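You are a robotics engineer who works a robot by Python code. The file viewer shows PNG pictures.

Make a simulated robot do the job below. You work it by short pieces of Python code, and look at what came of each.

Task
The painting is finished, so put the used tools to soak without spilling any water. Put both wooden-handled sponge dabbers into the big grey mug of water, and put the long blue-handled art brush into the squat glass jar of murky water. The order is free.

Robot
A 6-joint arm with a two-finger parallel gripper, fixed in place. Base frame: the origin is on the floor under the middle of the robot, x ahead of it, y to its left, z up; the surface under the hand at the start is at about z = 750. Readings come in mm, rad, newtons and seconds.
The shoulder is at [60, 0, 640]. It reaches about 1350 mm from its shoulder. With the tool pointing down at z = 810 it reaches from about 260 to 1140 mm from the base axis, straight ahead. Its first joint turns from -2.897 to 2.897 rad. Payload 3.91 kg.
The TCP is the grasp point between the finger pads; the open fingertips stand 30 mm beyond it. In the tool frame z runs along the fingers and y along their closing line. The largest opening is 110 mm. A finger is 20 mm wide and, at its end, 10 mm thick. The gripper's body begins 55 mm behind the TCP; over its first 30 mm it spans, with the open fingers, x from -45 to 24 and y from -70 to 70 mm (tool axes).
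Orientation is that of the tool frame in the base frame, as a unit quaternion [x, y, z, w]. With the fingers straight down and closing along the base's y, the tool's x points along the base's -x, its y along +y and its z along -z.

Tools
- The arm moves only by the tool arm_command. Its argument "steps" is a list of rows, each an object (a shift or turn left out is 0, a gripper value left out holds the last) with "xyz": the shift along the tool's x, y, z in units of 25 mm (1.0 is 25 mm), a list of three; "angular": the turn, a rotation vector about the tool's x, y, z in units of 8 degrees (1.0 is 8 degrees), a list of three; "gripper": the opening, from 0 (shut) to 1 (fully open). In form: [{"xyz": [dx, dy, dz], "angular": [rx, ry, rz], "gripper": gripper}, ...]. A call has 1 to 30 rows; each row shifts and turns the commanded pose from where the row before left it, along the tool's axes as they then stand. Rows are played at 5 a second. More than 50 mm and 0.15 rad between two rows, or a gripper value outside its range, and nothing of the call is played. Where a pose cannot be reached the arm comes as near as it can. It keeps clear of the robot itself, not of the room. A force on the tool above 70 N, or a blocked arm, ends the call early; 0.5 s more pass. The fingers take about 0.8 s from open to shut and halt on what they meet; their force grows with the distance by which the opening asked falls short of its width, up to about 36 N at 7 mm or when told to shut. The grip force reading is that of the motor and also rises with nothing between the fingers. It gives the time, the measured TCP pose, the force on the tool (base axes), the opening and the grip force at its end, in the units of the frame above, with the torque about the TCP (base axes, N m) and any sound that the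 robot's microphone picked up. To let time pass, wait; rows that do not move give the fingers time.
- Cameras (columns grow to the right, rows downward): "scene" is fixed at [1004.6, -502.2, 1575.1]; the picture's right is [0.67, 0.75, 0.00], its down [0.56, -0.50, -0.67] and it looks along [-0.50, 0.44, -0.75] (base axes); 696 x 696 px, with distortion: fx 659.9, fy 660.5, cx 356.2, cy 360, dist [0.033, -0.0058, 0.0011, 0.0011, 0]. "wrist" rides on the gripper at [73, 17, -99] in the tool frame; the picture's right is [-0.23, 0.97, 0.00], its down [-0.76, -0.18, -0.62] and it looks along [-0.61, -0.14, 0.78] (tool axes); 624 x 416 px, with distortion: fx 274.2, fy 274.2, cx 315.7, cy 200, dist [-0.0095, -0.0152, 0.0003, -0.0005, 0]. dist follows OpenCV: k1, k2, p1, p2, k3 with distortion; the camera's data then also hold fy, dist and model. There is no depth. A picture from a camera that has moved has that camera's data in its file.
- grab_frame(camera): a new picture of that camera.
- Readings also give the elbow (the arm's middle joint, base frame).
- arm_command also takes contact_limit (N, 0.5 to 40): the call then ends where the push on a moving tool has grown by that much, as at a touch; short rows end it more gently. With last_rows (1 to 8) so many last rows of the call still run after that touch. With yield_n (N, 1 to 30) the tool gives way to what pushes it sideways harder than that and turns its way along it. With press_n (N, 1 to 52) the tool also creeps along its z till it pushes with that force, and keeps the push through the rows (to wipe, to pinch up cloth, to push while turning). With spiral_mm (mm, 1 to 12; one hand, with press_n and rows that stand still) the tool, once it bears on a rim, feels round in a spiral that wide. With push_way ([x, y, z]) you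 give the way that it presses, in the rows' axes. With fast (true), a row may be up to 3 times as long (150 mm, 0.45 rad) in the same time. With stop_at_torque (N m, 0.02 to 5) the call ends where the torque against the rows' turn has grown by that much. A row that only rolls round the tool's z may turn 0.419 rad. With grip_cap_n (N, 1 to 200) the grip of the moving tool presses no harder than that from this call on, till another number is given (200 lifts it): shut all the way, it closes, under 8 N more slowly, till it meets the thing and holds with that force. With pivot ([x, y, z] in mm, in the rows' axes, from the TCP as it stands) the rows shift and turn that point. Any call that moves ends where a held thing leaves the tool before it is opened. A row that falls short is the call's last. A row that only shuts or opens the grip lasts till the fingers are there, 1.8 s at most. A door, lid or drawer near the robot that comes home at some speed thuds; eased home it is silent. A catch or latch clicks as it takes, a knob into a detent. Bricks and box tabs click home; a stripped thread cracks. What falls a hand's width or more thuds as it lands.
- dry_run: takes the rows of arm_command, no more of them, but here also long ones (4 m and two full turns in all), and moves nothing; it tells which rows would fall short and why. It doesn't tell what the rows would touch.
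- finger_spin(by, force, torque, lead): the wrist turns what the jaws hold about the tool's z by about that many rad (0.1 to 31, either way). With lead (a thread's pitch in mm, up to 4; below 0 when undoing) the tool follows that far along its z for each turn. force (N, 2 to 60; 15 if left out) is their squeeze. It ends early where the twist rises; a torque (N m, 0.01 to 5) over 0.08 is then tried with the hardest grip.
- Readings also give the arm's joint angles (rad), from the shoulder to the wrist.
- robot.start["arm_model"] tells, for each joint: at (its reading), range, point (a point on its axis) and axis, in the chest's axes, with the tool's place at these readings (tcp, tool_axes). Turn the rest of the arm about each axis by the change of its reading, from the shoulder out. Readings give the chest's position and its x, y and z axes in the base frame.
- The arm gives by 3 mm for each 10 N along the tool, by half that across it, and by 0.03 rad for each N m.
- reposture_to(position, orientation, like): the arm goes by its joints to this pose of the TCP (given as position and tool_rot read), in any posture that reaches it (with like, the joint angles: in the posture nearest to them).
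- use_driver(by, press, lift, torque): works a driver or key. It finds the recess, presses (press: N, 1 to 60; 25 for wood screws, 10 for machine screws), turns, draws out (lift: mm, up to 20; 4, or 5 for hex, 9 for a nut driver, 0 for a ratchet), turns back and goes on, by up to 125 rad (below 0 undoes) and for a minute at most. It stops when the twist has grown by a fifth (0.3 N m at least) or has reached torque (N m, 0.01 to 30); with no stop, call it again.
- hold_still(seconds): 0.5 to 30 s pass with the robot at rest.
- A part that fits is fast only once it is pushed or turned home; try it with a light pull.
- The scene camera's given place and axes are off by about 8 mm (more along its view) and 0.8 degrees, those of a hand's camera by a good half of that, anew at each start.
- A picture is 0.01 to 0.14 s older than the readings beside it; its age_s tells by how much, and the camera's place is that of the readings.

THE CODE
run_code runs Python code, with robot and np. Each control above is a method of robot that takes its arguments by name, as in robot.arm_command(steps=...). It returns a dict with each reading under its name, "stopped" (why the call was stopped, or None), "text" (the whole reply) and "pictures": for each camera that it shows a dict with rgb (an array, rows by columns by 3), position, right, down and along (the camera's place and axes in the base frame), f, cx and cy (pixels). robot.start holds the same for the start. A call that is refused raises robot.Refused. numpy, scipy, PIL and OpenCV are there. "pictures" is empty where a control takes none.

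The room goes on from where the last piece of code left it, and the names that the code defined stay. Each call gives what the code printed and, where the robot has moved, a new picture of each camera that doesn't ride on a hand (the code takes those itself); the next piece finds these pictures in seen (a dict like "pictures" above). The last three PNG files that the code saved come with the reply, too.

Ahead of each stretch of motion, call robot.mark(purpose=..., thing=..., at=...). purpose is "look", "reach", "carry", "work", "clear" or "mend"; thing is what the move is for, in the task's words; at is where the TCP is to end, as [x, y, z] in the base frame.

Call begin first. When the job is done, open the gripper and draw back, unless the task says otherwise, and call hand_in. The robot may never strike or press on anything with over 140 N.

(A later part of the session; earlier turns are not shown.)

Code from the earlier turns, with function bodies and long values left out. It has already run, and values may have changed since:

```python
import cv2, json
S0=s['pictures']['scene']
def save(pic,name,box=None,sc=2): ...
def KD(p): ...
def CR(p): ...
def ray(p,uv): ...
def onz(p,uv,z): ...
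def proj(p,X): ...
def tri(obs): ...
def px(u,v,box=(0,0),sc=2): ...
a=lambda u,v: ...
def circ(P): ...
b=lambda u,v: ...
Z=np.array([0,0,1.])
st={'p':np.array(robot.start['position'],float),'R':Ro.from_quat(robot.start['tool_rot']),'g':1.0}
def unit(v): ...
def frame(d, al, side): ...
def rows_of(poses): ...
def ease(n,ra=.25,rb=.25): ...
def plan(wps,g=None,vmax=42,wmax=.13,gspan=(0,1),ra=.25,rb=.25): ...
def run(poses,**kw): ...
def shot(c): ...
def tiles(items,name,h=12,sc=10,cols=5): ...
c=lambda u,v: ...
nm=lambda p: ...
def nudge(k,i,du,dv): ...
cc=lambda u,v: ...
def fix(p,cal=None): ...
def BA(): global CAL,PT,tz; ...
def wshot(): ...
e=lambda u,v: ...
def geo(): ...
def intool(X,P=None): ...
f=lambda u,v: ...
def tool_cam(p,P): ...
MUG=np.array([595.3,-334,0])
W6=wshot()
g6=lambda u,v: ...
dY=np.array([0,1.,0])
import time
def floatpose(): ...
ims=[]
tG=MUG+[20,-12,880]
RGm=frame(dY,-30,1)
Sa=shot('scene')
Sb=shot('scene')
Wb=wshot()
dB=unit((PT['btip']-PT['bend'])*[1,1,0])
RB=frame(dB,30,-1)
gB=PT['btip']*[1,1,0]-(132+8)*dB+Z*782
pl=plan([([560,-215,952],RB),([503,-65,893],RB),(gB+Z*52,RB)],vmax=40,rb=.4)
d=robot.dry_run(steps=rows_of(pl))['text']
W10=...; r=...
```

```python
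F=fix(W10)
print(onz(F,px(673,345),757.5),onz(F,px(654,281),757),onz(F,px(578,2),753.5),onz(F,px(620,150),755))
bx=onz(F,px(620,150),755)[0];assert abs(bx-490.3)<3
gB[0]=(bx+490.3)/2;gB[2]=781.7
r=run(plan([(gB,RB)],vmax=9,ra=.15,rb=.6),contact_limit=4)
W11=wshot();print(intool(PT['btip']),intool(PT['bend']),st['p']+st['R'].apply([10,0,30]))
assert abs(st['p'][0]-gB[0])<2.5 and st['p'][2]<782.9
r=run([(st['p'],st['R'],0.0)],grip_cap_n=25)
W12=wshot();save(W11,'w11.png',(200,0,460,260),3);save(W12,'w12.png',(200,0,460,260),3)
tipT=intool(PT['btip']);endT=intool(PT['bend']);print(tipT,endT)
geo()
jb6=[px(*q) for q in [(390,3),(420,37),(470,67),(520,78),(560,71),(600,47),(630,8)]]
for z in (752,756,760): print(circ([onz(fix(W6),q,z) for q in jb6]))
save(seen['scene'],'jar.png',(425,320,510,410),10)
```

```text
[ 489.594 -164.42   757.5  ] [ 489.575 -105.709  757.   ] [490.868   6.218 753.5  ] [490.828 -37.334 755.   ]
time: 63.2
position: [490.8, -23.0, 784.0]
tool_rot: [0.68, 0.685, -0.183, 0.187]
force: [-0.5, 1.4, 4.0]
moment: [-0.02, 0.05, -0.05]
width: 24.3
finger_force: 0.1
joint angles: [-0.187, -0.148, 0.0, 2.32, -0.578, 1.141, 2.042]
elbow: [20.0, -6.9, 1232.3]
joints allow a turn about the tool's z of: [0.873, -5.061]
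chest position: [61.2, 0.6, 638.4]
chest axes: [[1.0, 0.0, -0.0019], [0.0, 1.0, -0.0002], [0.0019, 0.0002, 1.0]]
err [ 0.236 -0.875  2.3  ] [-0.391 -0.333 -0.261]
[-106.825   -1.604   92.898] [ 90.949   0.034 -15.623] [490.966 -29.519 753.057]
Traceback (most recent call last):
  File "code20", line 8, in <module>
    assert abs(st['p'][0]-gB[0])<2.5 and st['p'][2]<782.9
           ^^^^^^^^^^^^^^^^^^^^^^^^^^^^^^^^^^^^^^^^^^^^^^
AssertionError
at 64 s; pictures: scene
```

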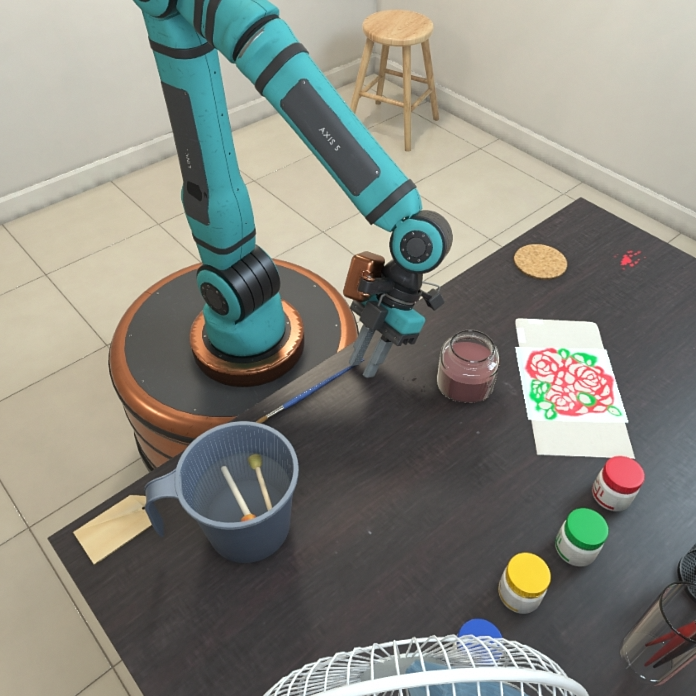

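```python
S12=shot('scene');W12=wshot()
save(S12,'s12.png',(230,290,450,450),6);save(W11,'w11.png');save(W12,'w12.png')
print(r)
```

```text
{'stopped': None, 'text': "time: 63.2\nposition: [490.8, -23.0, 784.0]\ntool_rot: [0.68, 0.685, -0.183, 0.187]\nforce: [-0.5, 1.4, 4.0]\nmoment: [-0.02, 0.05, -0.05]\nwidth: 24.3\nfinger_force: 0.1\njoint angles: [-0.187, -0.148, 0.0, 2.32, -0.578, 1.141, 2.042]\nelbow: [20.0, -6.9, 1232.3]\njoints allow a turn about the tool's z of: [0.873, -5.061]\nchest position: [61.2, 0.6, 638.4]\nchest axes: [[1.0, 0.0, -0.0019], [0.0, 1.0, -0.0002], [0.0019, 0.0002, 1.0]]", 'time': 63.2, 'position': [490.8, -23.0, 784.0], 'tool_rot': [0.68, 0.685, -0.183, 0.187], 'force': [-0.5, 1.4, 4.0], 'moment': [-0.02, 0.05, -0.05], 'width': 24.3, 'finger_force': 0.1, 'joint angles': [-0.187, -0.148, 0.0, 2.32, -0.578, 1.141, 2.042], 'elbow': [20.0, -6.9, 1232.3], "joints allow a turn about the tool's z of": [0.873, -5.061], 'chest position': [61.2, 0.6, 638.4], 'chest axes': [[1.0, 0.0, -0.0019], [0.0, 1.0, -0.0002], [0.0019, 0.0002, 1.0]], 'pictures': {}}
at 69 s; pictures: s12.png, w11.png, w12.png
```

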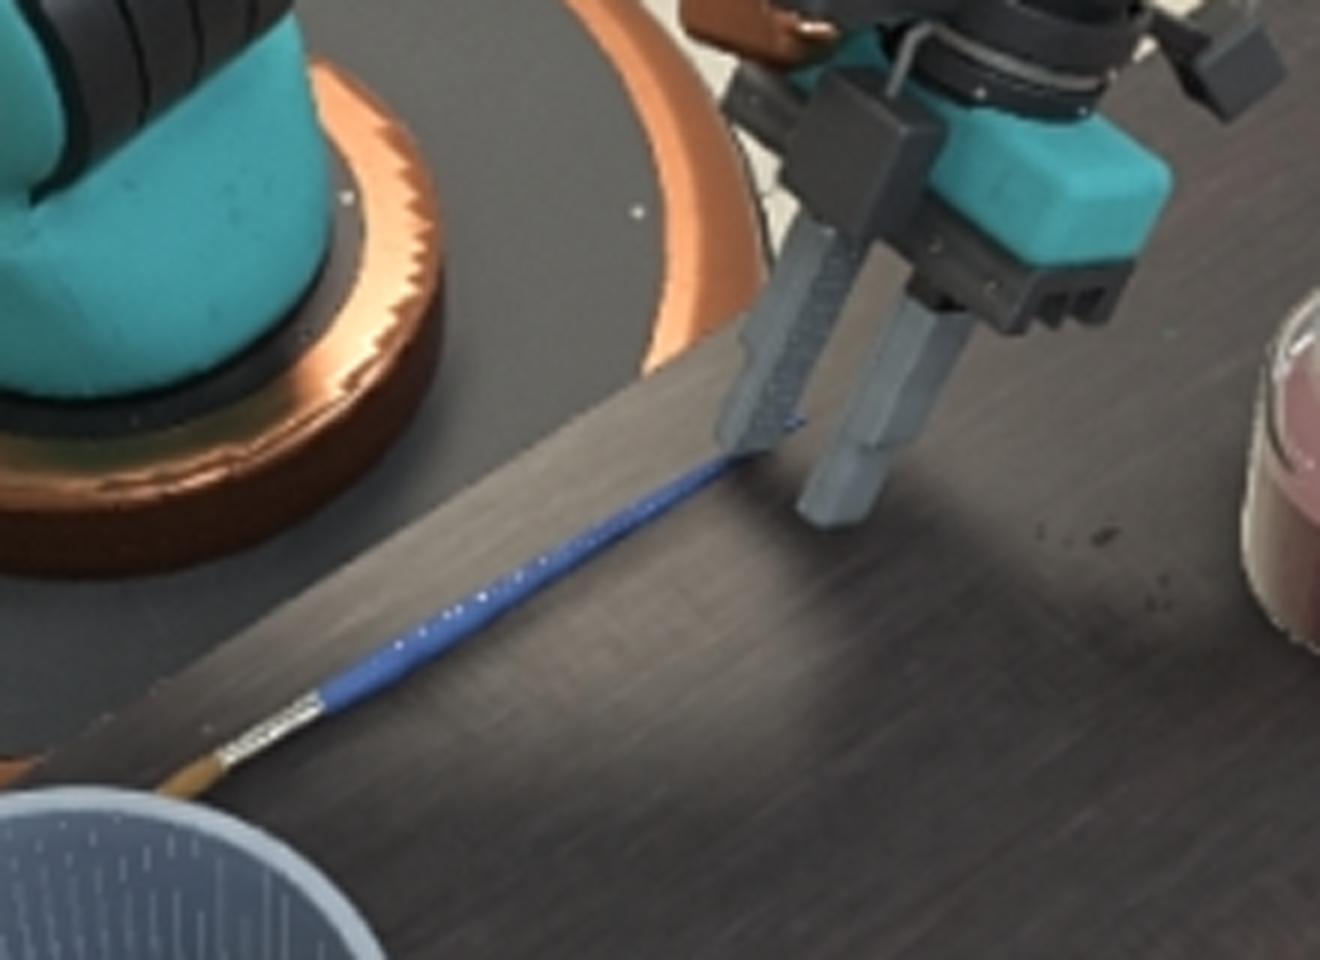

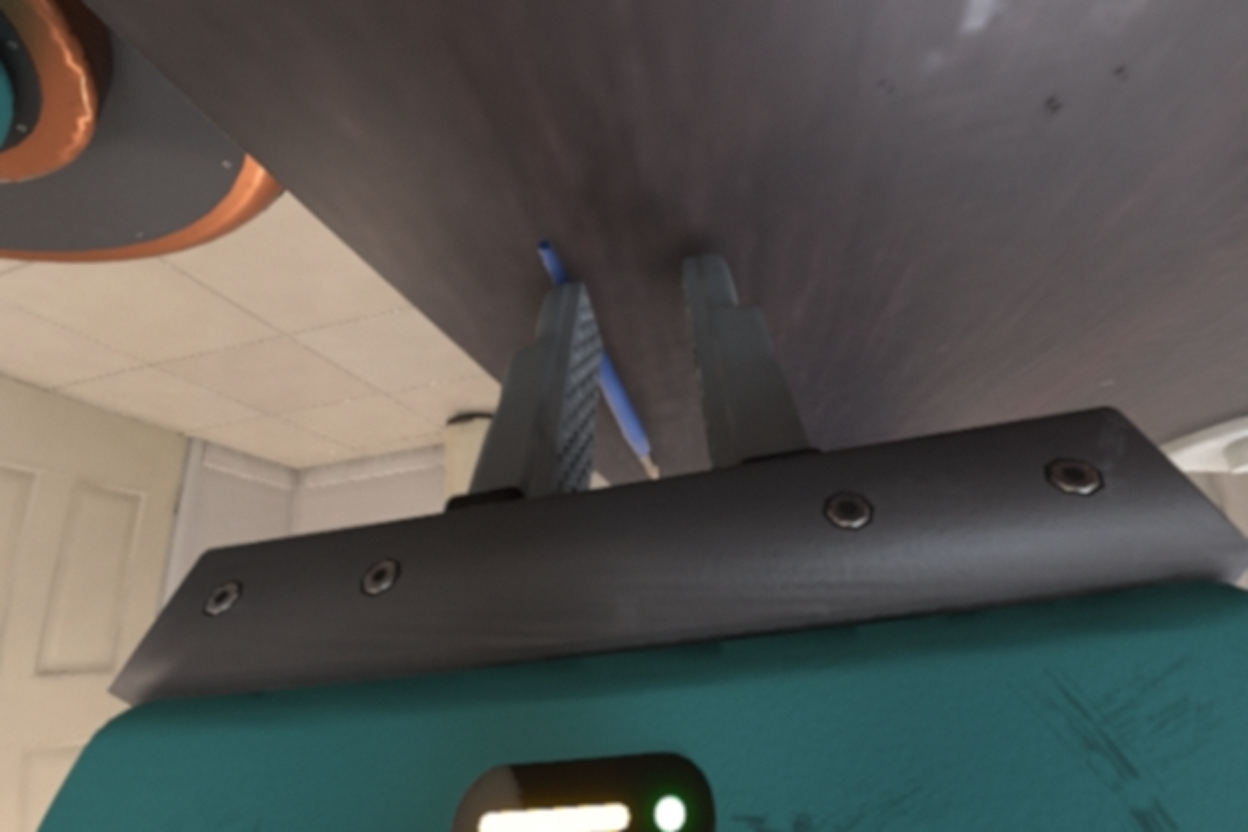

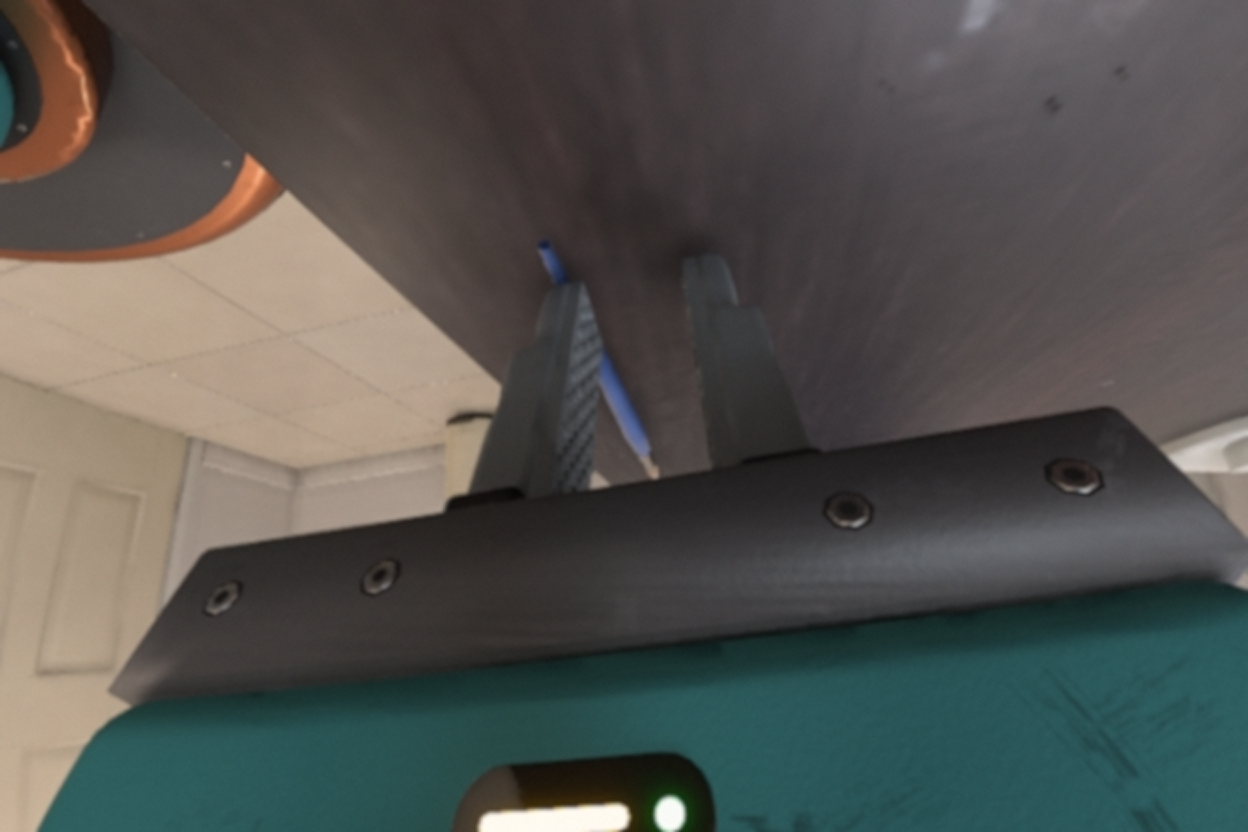

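```python
h=lambda u,v:px(u,v,(230,290),6)
FS,FW=fix(S12),fix(W12)
be=tri([(FS,h(805,420)),(FW,px(544,244))]);fe=tri([(FS,h(322,702)),(FW,px(643,452))])
print(be,fe,onz(FS,h(805,420),752),onz(FS,h(322,702),757.5),onz(FW,px(544,244),752),onz(FW,px(643,452),757.5))
print('edge',onz(FS,h(330,570),751),onz(FS,h(640,378),751))
df=np.abs(cv2.GaussianBlur(S12['rgb'],(0,0),1).astype(int)-cv2.GaussianBlur(S0['rgb'],(0,0),1)).max(2)
save(np.clip(df*4,0,255).astype(np.uint8),'df.png',sc=1.5)
```

```text
(array([474.146, -14.648, 751.178]), [0.2, 0.2]) (array([ 467.906, -178.992,  756.503]), [0.4, 0.4]) [474.422 -15.104 752.   ] [ 468.024 -179.313  757.5  ] [474.679 -13.503 752.   ] [ 468.876 -174.792  757.5  ]
edge [ 429.414 -147.94   751.   ] [431.28  -39.278 751.   ]
at 69 s; pictures: df.png
```

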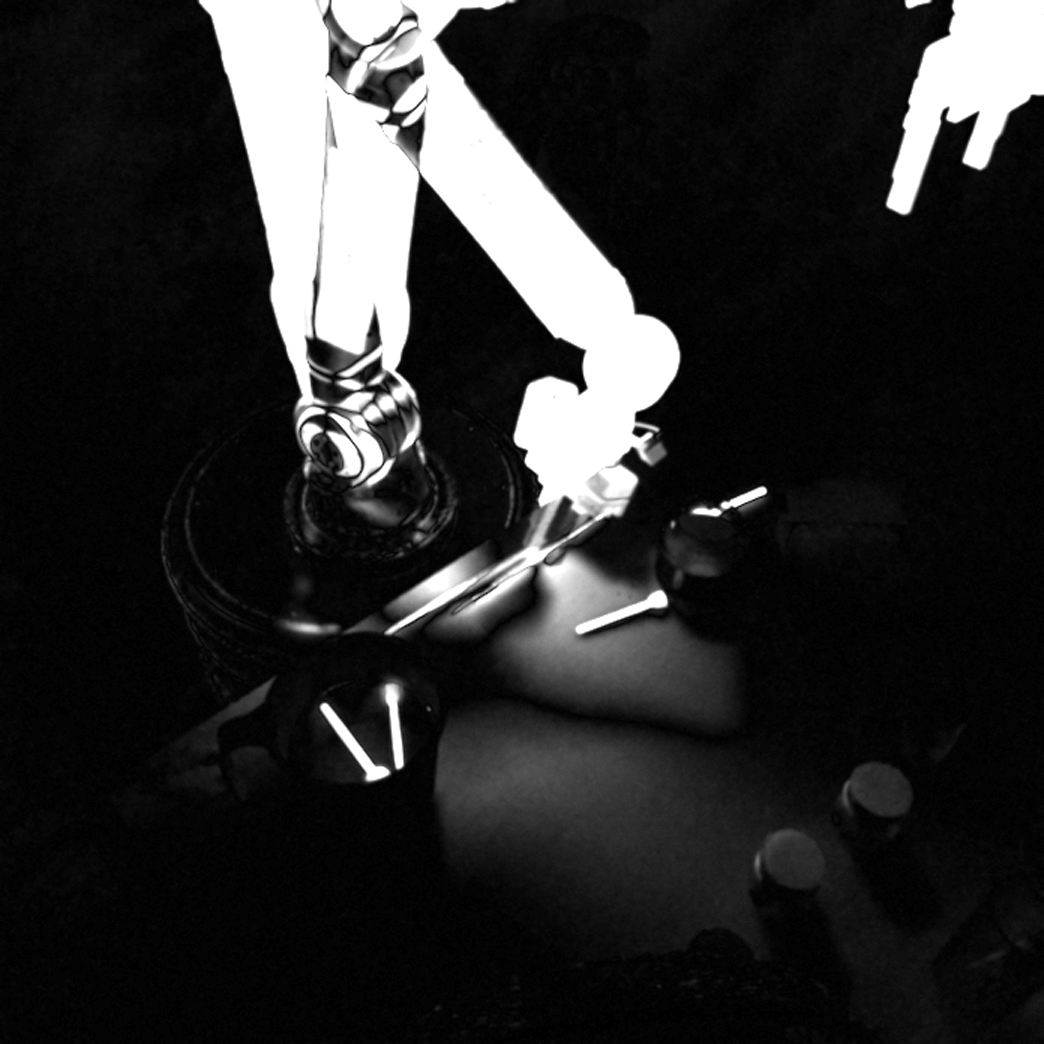

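```python
bend=np.array([474.4,-14.5,751.8]);dB=unit([468-474.4,-179.3+14.5,0]);RB=frame(dB,30,-1)
gB=bend*[1,1,0]+85.5*dB+Z*781.7
robot.mark(purpose='mend',thing='blue-handled art brush',at=gB.round(1).tolist())
pl=plan([(st['p']+Z*20,st['R']),((st['p']+gB)/2+Z*33,RB),(gB+Z*24,RB)],g=30/110,vmax=20,ra=.35,rb=.35,gspan=(.25,.8))
r=run(pl)
W13=wshot();S13=shot('scene');save(W13,'w13.png');save(S13,'s13.png',(230,290,450,450),6)
```

```text
time: 71.6
position: [470.8, -100.6, 804.3]
tool_rot: [0.697, 0.669, -0.187, 0.178]
force: [0.2, 0.4, -0.2]
moment: [0.01, -0.02, -0.01]
width: 29.3
finger_force: 0.1
joint angles: [-0.005, -0.208, 0.0, 2.328, -0.585, 1.122, 1.904]
elbow: [-14.2, -1.3, 1231.5]
joints allow a turn about the tool's z of: [1.047, -4.887]
chest position: [61.2, 0.5, 638.4]
chest axes: [[1.0, 0.0, -0.0018], [0.0, 1.0, 0.0001], [0.0018, -0.0001, 1.0]]
err [-0.282 -0.664 -1.4  ] [0.181 0.077 0.076]
at 72 s; pictures: scene, w13.png, s13.png
```

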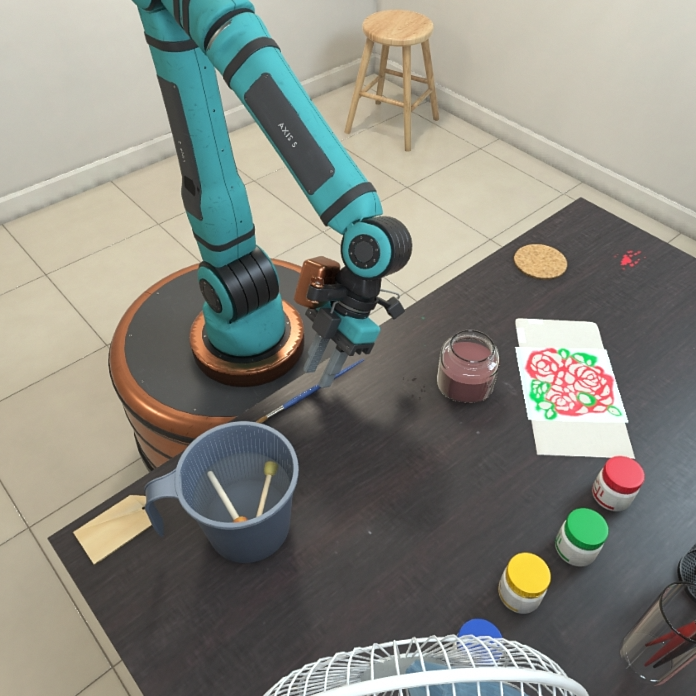

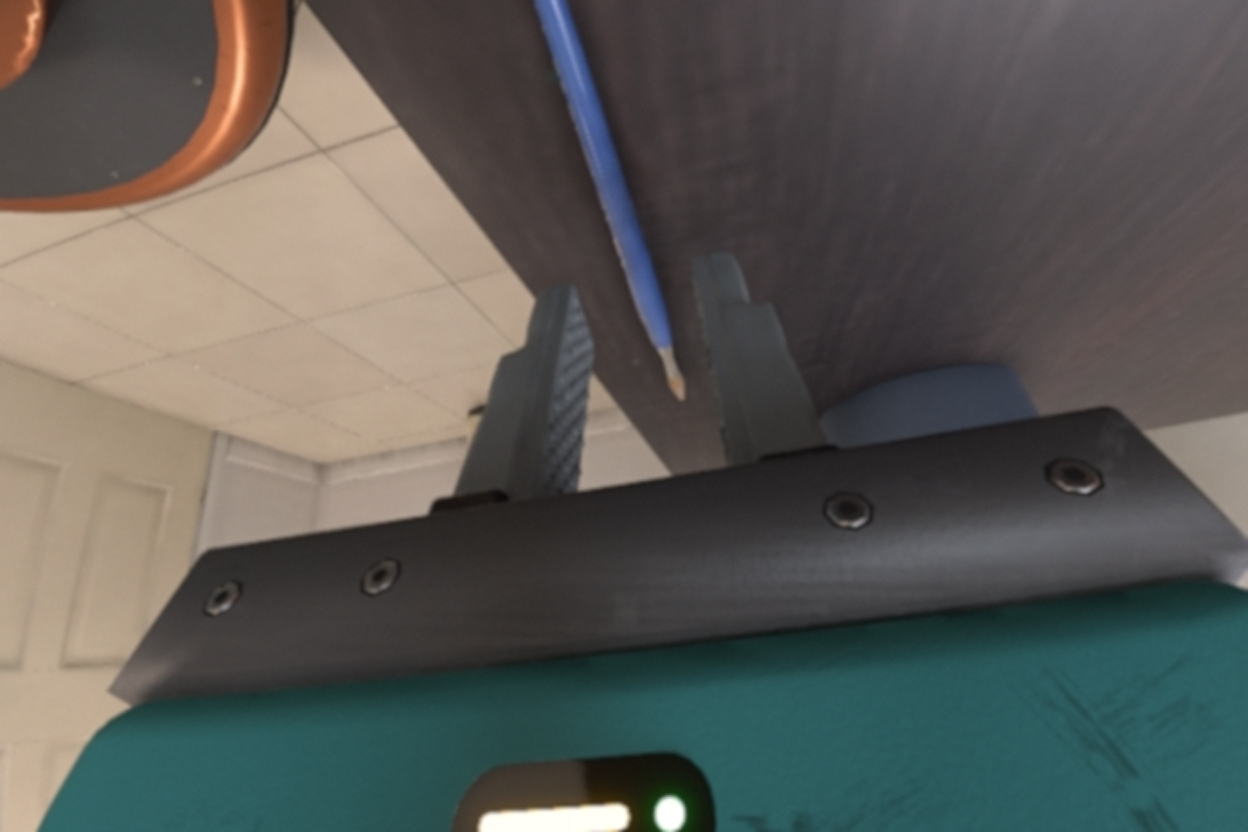

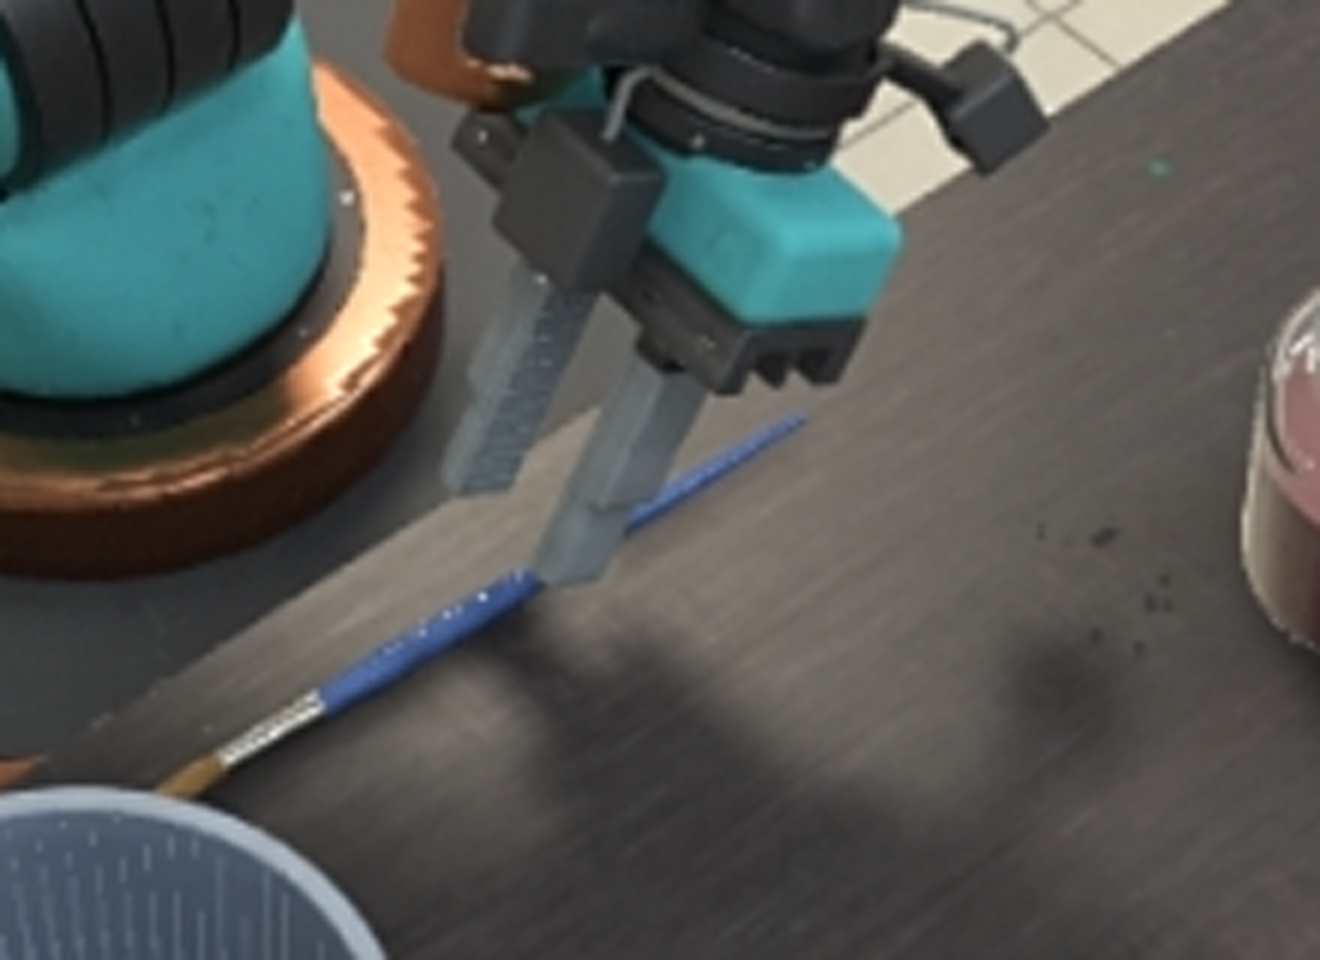

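```python
F=fix(W13);print(onz(F,px(682,401),757.5),onz(F,px(664,347),757),onz(F,px(548,2),753),onz(F,px(613,190),754.7))
robot.mark(purpose='reach',thing='blue-handled art brush',at=gB.round(1).tolist())
r=run(plan([(gB,RB)],vmax=7,ra=.15,rb=.6),contact_limit=4)
W14=wshot();S14=shot('scene')
def blue(W,row):
    x=W['rgb'][row,270:360].astype(int);m=(x[:,2]-x[:,0])>35;return (270+np.nonzero(m)[0].mean(),row)
q=[intool(onz(fix(W14),blue(W14,v),754.7)) for v in (100,140,180)];print(q)
save(W14,'w14.png',(200,0,460,260),3)
assert all(abs(k[1])<3 for k in q) and st['p'][2]<782.9
r=run([(st['p'],st['R'],0.0)],grip_cap_n=25)
W15=wshot();save(W15,'w15.png',(200,0,460,260),3)
btip=bend*[1,1,0]+225.5*dB+Z*757.6
tipT=intool(btip);endT=intool(bend);print(tipT,endT)
geo()
jb6=[px(*q) for q in [(390,3),(420,37),(470,67),(520,78),(560,71),(600,47),(630,8)]]
for z in (752,756,760): print(circ([onz(fix(W6),q,z) for q in jb6]))
save(S14,'jar.png',(425,320,510,410),10)
```

```text
[ 466.155 -244.541  757.5  ] [ 468.382 -185.12   757.   ] [472.827 -52.841 753.   ] [471.698 -99.414 754.7  ]
time: 73.7
position: [471.5, -99.1, 782.9]
tool_rot: [0.697, 0.669, -0.187, 0.178]
force: [-0.3, -0.5, -0.5]
moment: [0.0, 0.01, 0.04]
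width: 29.3
finger_force: 0.1
joint angles: [-0.007, -0.187, 0.0, 2.356, -0.599, 1.082, 1.936]
elbow: [-3.3, 1.1, 1231.8]
joints allow a turn about the tool's z of: [1.047, -4.887]
chest position: [61.2, 0.5, 638.4]
chest axes: [[1.0, 0.0, -0.0019], [0.0, 1.0, 0.0001], [0.0019, -0.0001, 1.0]]
err [0.418 0.836 1.2  ] [0.181 0.077 0.076]
[array([33.665, -1.618, 13.165]), array([ 8.234, -1.262, 27.801]), array([-33.213,  -0.982,  51.655])]
Traceback (most recent call last):
  File "code24", line 10, in <module>
    assert all(abs(k[1])<3 for k in q) and st['p'][2]<782.9
           ^^^^^^^^^^^^^^^^^^^^^^^^^^^^^^^^^^^^^^^^^^^^^^^^
AssertionError
at 75 s; pictures: scene, w14.png
```

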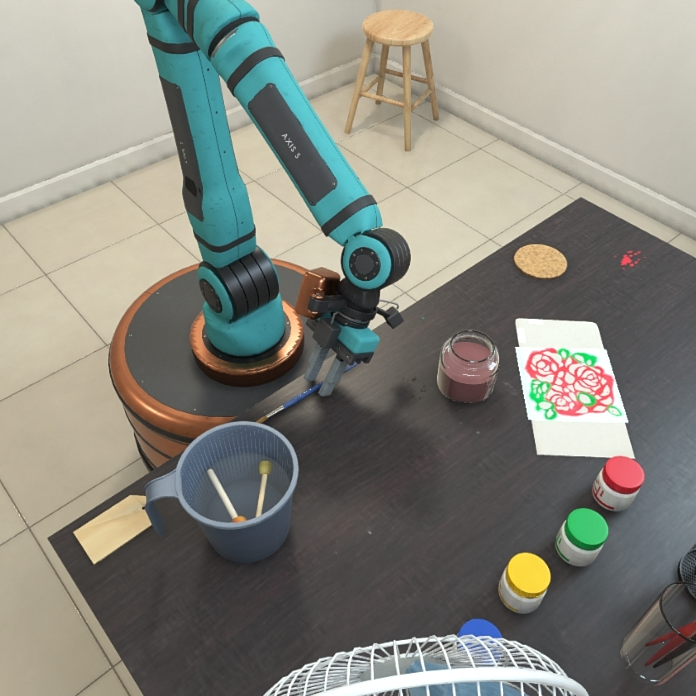

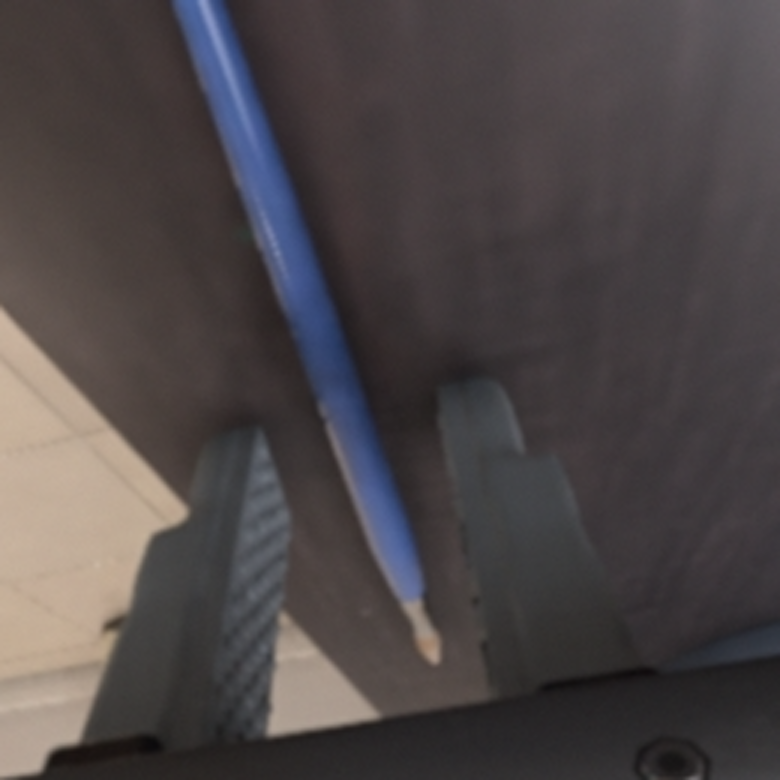

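```python
q=st['p']+[-.6,0,-1.6]
r=run([(q,st['R'],20/110),(q,st['R'],0.0)],grip_cap_n=25)
W15=wshot();save(W15,'w15.png',(200,0,460,260),3)
btip=bend*[1,1,0]+225.5*dB+Z*757.3
tipT=intool(btip);endT=intool(bend);print(tipT,endT)
geo()
jb6=[px(*q) for q in [(390,3),(420,37),(470,67),(520,78),(560,71),(600,47),(630,8)]]
for z in (752,756,760): print(circ([onz(fix(W6),q,z) for q in jb6]))
save(S14,'jar.png',(425,320,510,410),10)
```

```text
time: 80.5
position: [470.2, -98.5, 780.9]
tool_rot: [0.696, 0.67, -0.186, 0.179]
force: [1.6, -0.2, 3.2]
moment: [-0.03, -0.08, 0.04]
width: 6.3
finger_force: 33.5
joint angles: [-0.007, -0.188, 0.0, 2.36, -0.602, 1.08, 1.939]
elbow: [-3.3, 1.1, 1231.8]
joints allow a turn about the tool's z of: [1.047, -4.887]
chest position: [61.2, 0.5, 638.4]
chest axes: [[1.0, 0.0, -0.0018], [0.0, 1.0, 0.0], [0.0018, 0.0, 1.0]]
err [-0.7  0.6 -0.4] [-0.198  0.002 -0.115]
[-110.783    0.835   90.985] [ 87.405   1.001 -16.727]
830 [613.039  85.724  34.295   0.33 ] [620.255  73.118  33.866   0.58 ]
835 [615.669  81.778  34.069   0.327] [619.411  76.447  33.454   0.573]
840 [618.299  77.833  33.843   0.325] [618.567  79.776  33.041   0.566]
845 [620.929  73.887  33.617   0.323] [617.723  83.105  32.629   0.559]
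jar base [617.535  79.284  46.176   0.495]
mug base [ 596.761 -333.976   54.257    0.302]
880 [ 590.556 -331.649   76.374    0.867] [ 589.636 -331.633   69.49     0.472]
890 [ 596.505 -334.203   75.295    0.855] [ 595.598 -334.187   68.508    0.465]
mw 830 [ 592.879 -334.901   64.439    0.185]
mw 840 [ 598.405 -337.244   63.589    0.182]
[619.357  85.499  52.512   0.862]
[619.167  82.569  51.495   0.845]
[618.976  79.639  50.478   0.828]
at 82 s; pictures: scene, w15.png, jar.png
```

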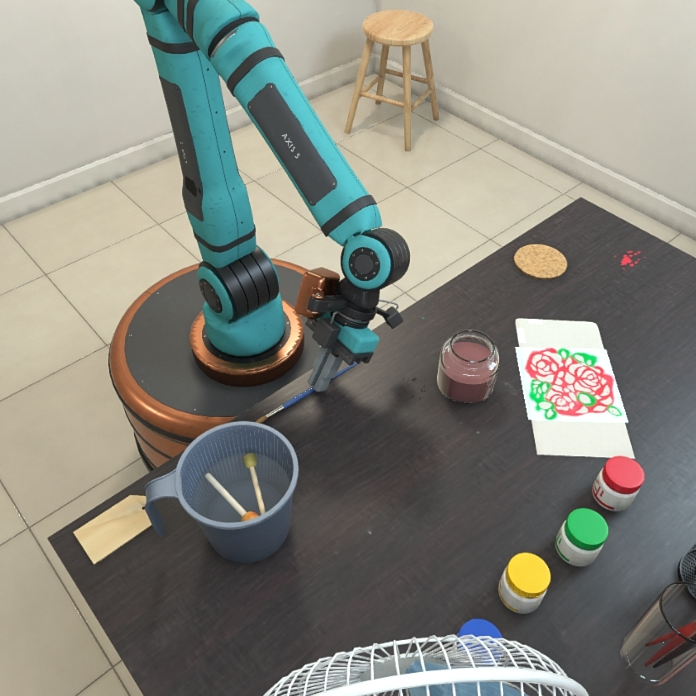

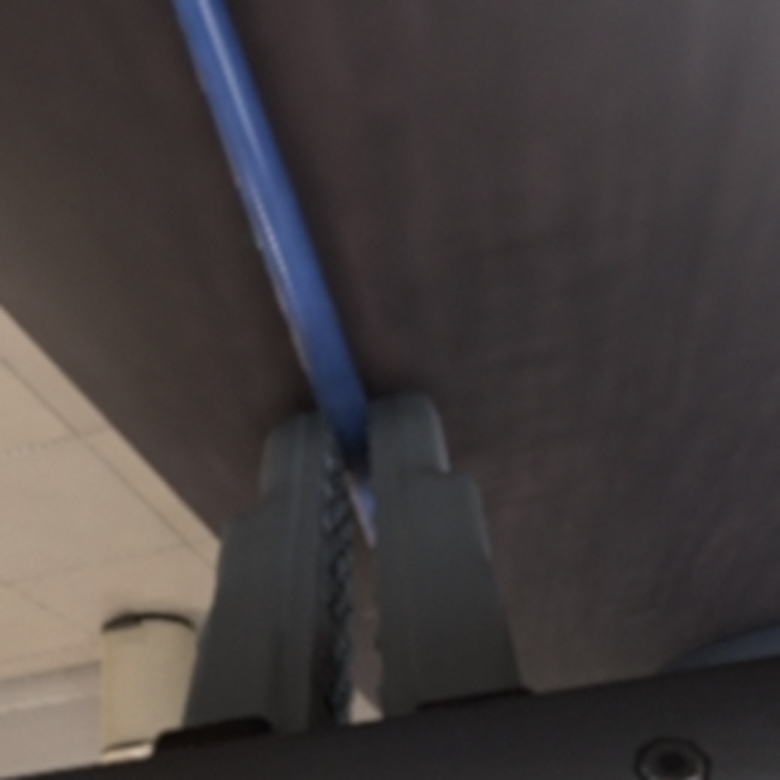

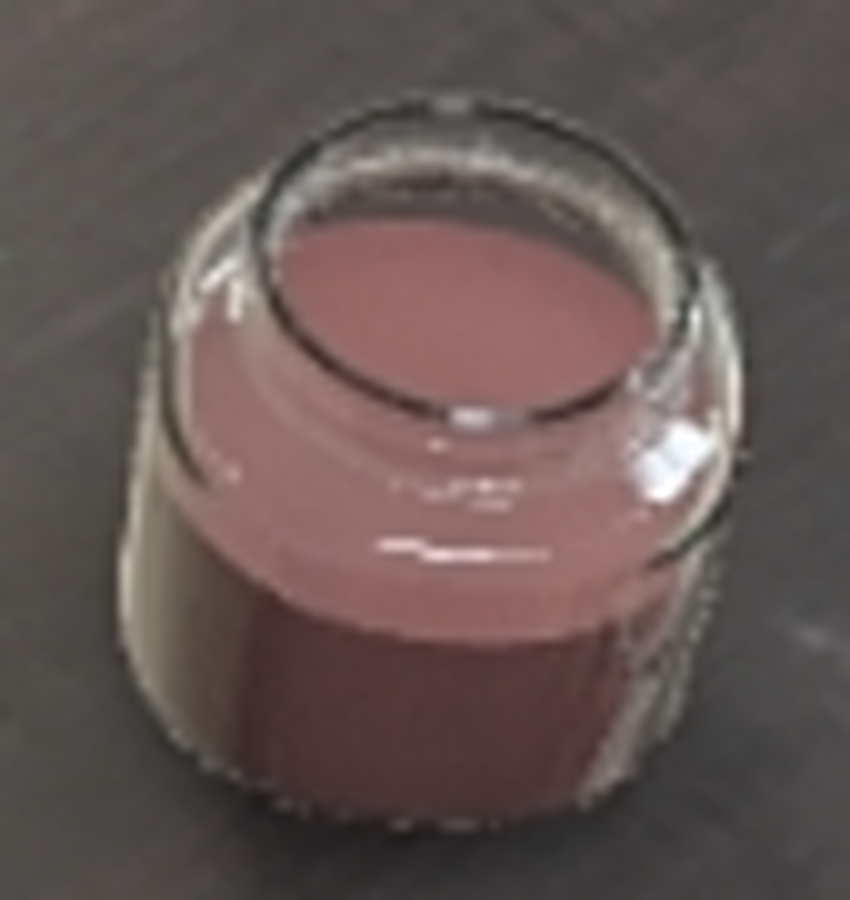

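```python
JAR=np.array([618.5,78.8,0]);tipT[1]=0;endT[1]=0
RJ=frame(dB,-27,-1)
finJ=JAR+30*dB+Z*759-RJ.apply(tipT);preJ=JAR-6*dB+Z*864-RJ.apply(tipT)
robot.mark(purpose='carry',thing='blue-handled art brush',at=finJ.round(1).tolist())
pl=plan([(st['p']+[1,3,45],RB),([510,-25,925],frame(dB,10,-1)),(preJ+[-25,-45,12],frame(dB,-20,-1)),(preJ,RJ)],vmax=34,wmax=.11,ra=.3,rb=.3)
for q,Q,_ in pl: print(q.round(),(q+Q.apply(tipT)).round(),(q+Q.apply(endT)).round())
d=robot.dry_run(steps=rows_of(pl))['text'];print(d)
if 'every row' in d:
    r=run(pl)
    W16=wshot();S16=shot('scene');save(W16,'w16.png');save(S16,'s16.png',(400,170,620,420),5)
    print(proj(fix(S16),st['p']+st['R'].apply([tipT,endT])))
```

```text
[470. -98. 784.] [ 465. -240.  761.] [473. -14. 755.]
[470. -98. 794.] [ 465. -240.  771.] [474. -14. 765.]
[471. -97. 811.] [ 465. -238.  787.] [474. -13. 782.]
[472. -94. 834.] [ 466. -235.  810.] [475. -10. 805.]
[478. -82. 861.] [ 472. -222.  829.] [481.   3. 836.]
[488. -63. 886.] [ 483. -199.  841.] [492.  24. 871.]
[500. -42. 909.] [ 495. -172.  849.] [504.  47. 903.]
[513. -20. 930.] [ 509. -143.  857.] [517.  69. 934.]
[528.   2. 952.] [ 524. -113.  866.] [532.  90. 964.]
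[544.  24. 972.] [540. -82. 875.] [548. 110. 993.]
[562.  47. 990.] [558. -48. 882.] [ 565.  131. 1020.]
[ 580.   72. 1003.] [577. -11. 886.] [ 583.  152. 1042.]
[ 596.   97. 1007.] [593.  24. 884.] [ 599.  173. 1053.]
[ 607.  117. 1005.] [605.  51. 877.] [ 610.  191. 1055.]
[ 615.  131. 1000.] [613.  70. 870.] [ 618.  203. 1053.]
[620. 139. 997.] [617.  81. 866.] [ 622.  210. 1051.]
[621. 142. 995.] [619.  85. 864.] [ 624.  212. 1050.]
every row is in reach
time: 86.4
position: [620.9, 140.9, 994.2]
tool_rot: [0.701, 0.673, 0.168, -0.162]
force: [-0.9, -0.7, -0.4]
moment: [-0.01, 0.03, 0.03]
width: 6.3
finger_force: 33.7
joint angles: [-0.087, -0.061, 0.0, 1.817, 0.478, 1.347, 1.599]
elbow: [69.7, 1.5, 1234.0]
joints allow a turn about the tool's z of: [1.396, -4.538]
chest position: [61.8, 0.6, 638.3]
chest axes: [[1.0, 0.0, -0.0028], [0.0, 1.0, -0.0002], [0.0028, 0.0002, 1.0]]
err [-0.06  -1.255 -1.163] [0.007 0.009 0.113]
[[476.898 333.195]
 [561.893 198.13 ]]
at 88 s; pictures: scene, w16.png, s16.png
```

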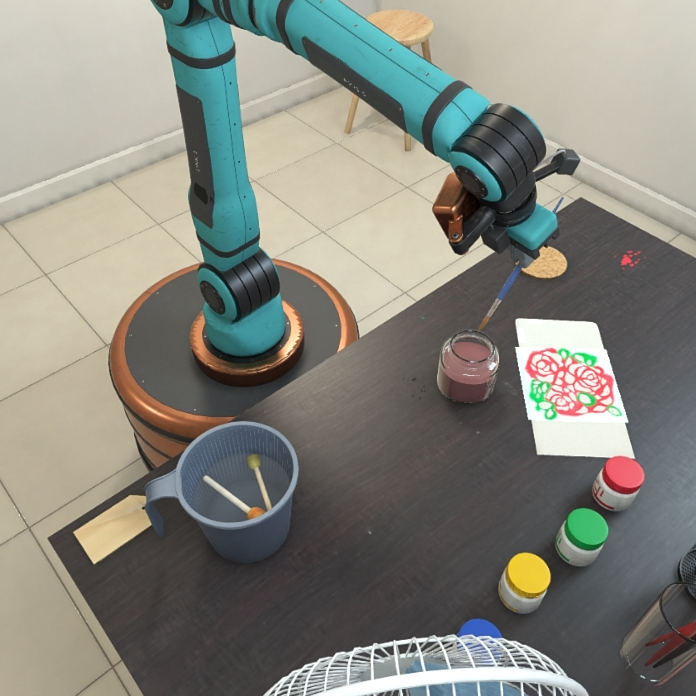

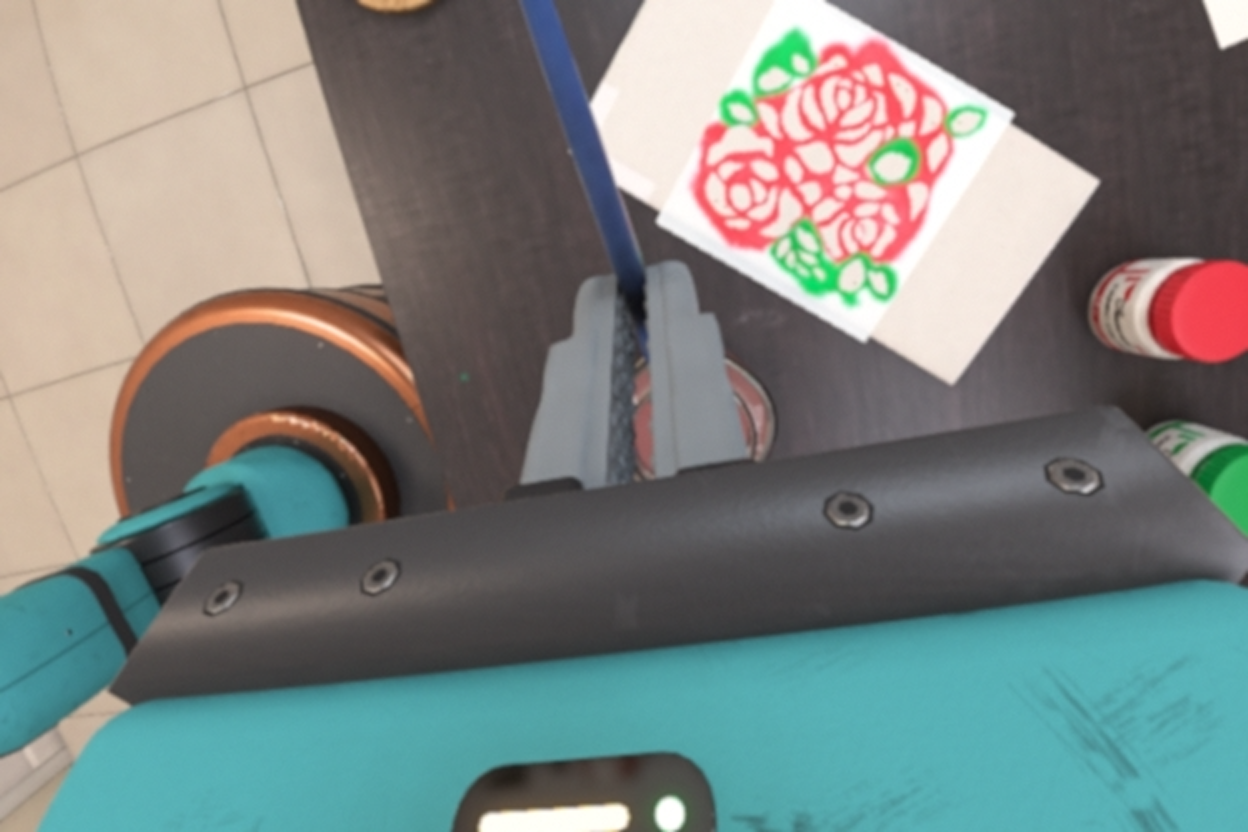

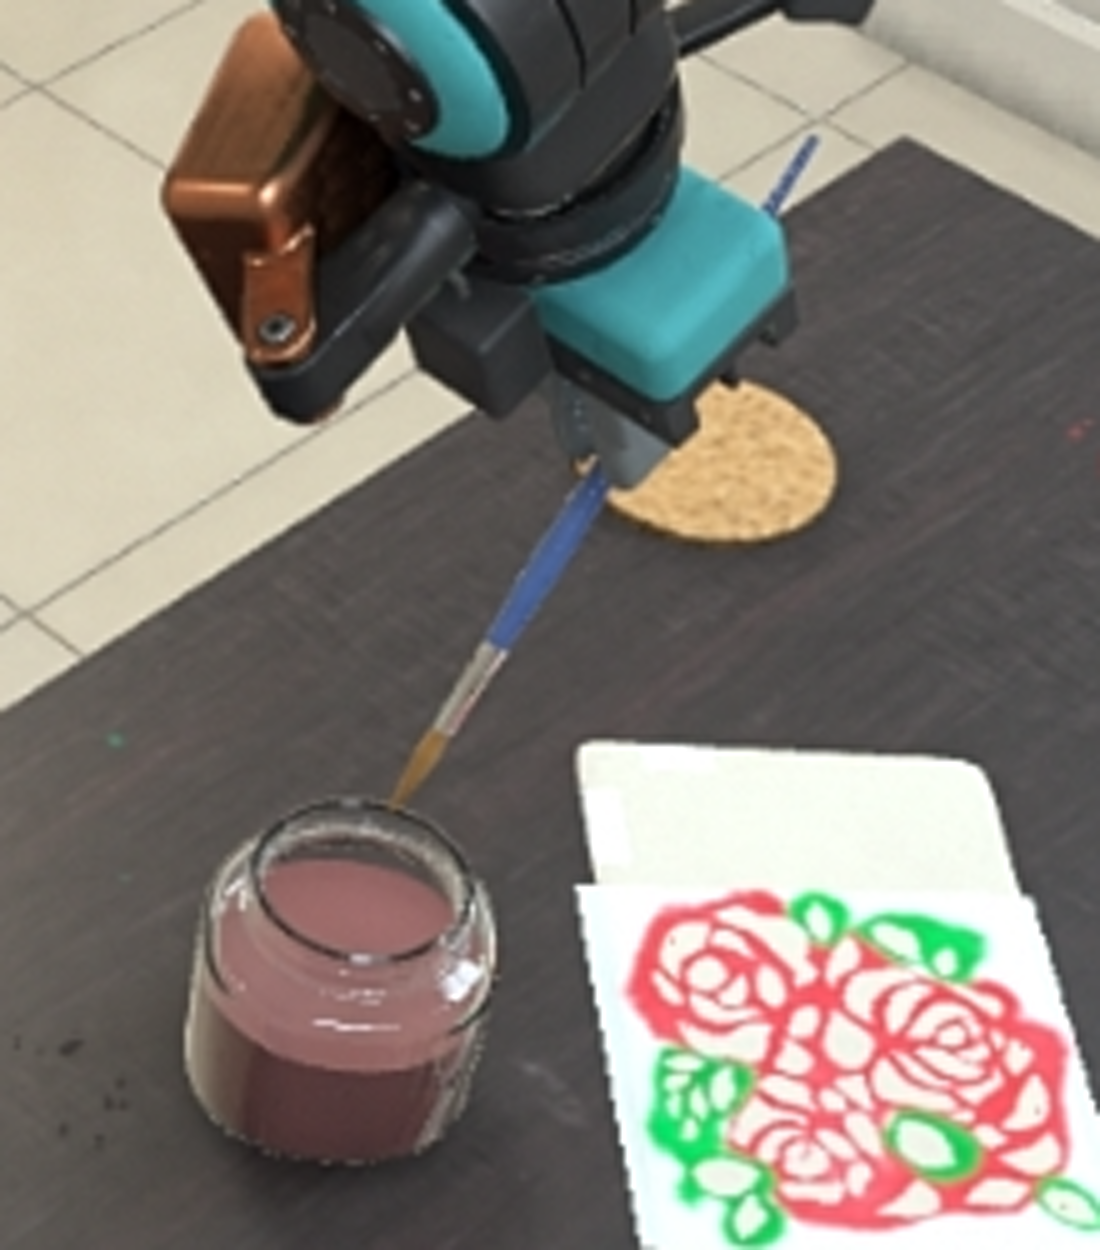

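```python
finJ=JAR+33*dB+Z*758.5-RJ.apply(tipT)
robot.mark(purpose='carry',thing='blue-handled art brush',at=finJ.round(1).tolist())
r=run(plan([((st['p']+finJ)/2+4*dB,RJ),(finJ,RJ)],vmax=13,ra=.2,rb=.6))
W17=wshot();S17=shot('scene');save(W17,'w17.png');save(S17,'s17.png',(400,230,580,420),6)
print(st['p']+st['R'].apply(tipT)-JAR,proj(fix(S17),st['p']+st['R'].apply([tipT,endT])))
def blu(W,row):
    x=W['rgb'][row,240:330].astype(int);m=(x[:,2]-x[:,0])>30;return 240+np.nonzero(m)[0].mean()
print([(blu(W16,v),blu(W17,v)) for v in (3,50,100)])
```

```text
time: 92.0
position: [619.1, 104.4, 890.7]
tool_rot: [0.701, 0.674, 0.169, -0.161]
force: [1.1, -0.2, -1.0]
moment: [0.0, 0.01, -0.03]
width: 6.3
finger_force: 33.3
joint angles: [-0.019, -0.033, 0.0, 1.981, 0.504, 1.206, 1.442]
elbow: [83.9, 0.5, 1233.2]
joints allow a turn about the tool's z of: [1.571, -4.363]
chest position: [61.8, 0.6, 638.3]
chest axes: [[1.0, 0.0, -0.0028], [0.0, 1.0, -0.0001], [0.0028, 0.0001, 1.0]]
err [-0.347  1.216  0.837] [-0.131 -0.006 -0.006]
[ -1.409 -31.782 759.344] [[451.712 387.898]
 [528.275 266.488]]
[(np.float64(269.5), np.float64(268.5)), (np.float64(285.5), np.float64(285.0)), (np.float64(302.0), np.float64(302.5))]
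at 94 s; pictures: scene, w17.png, s17.png
```

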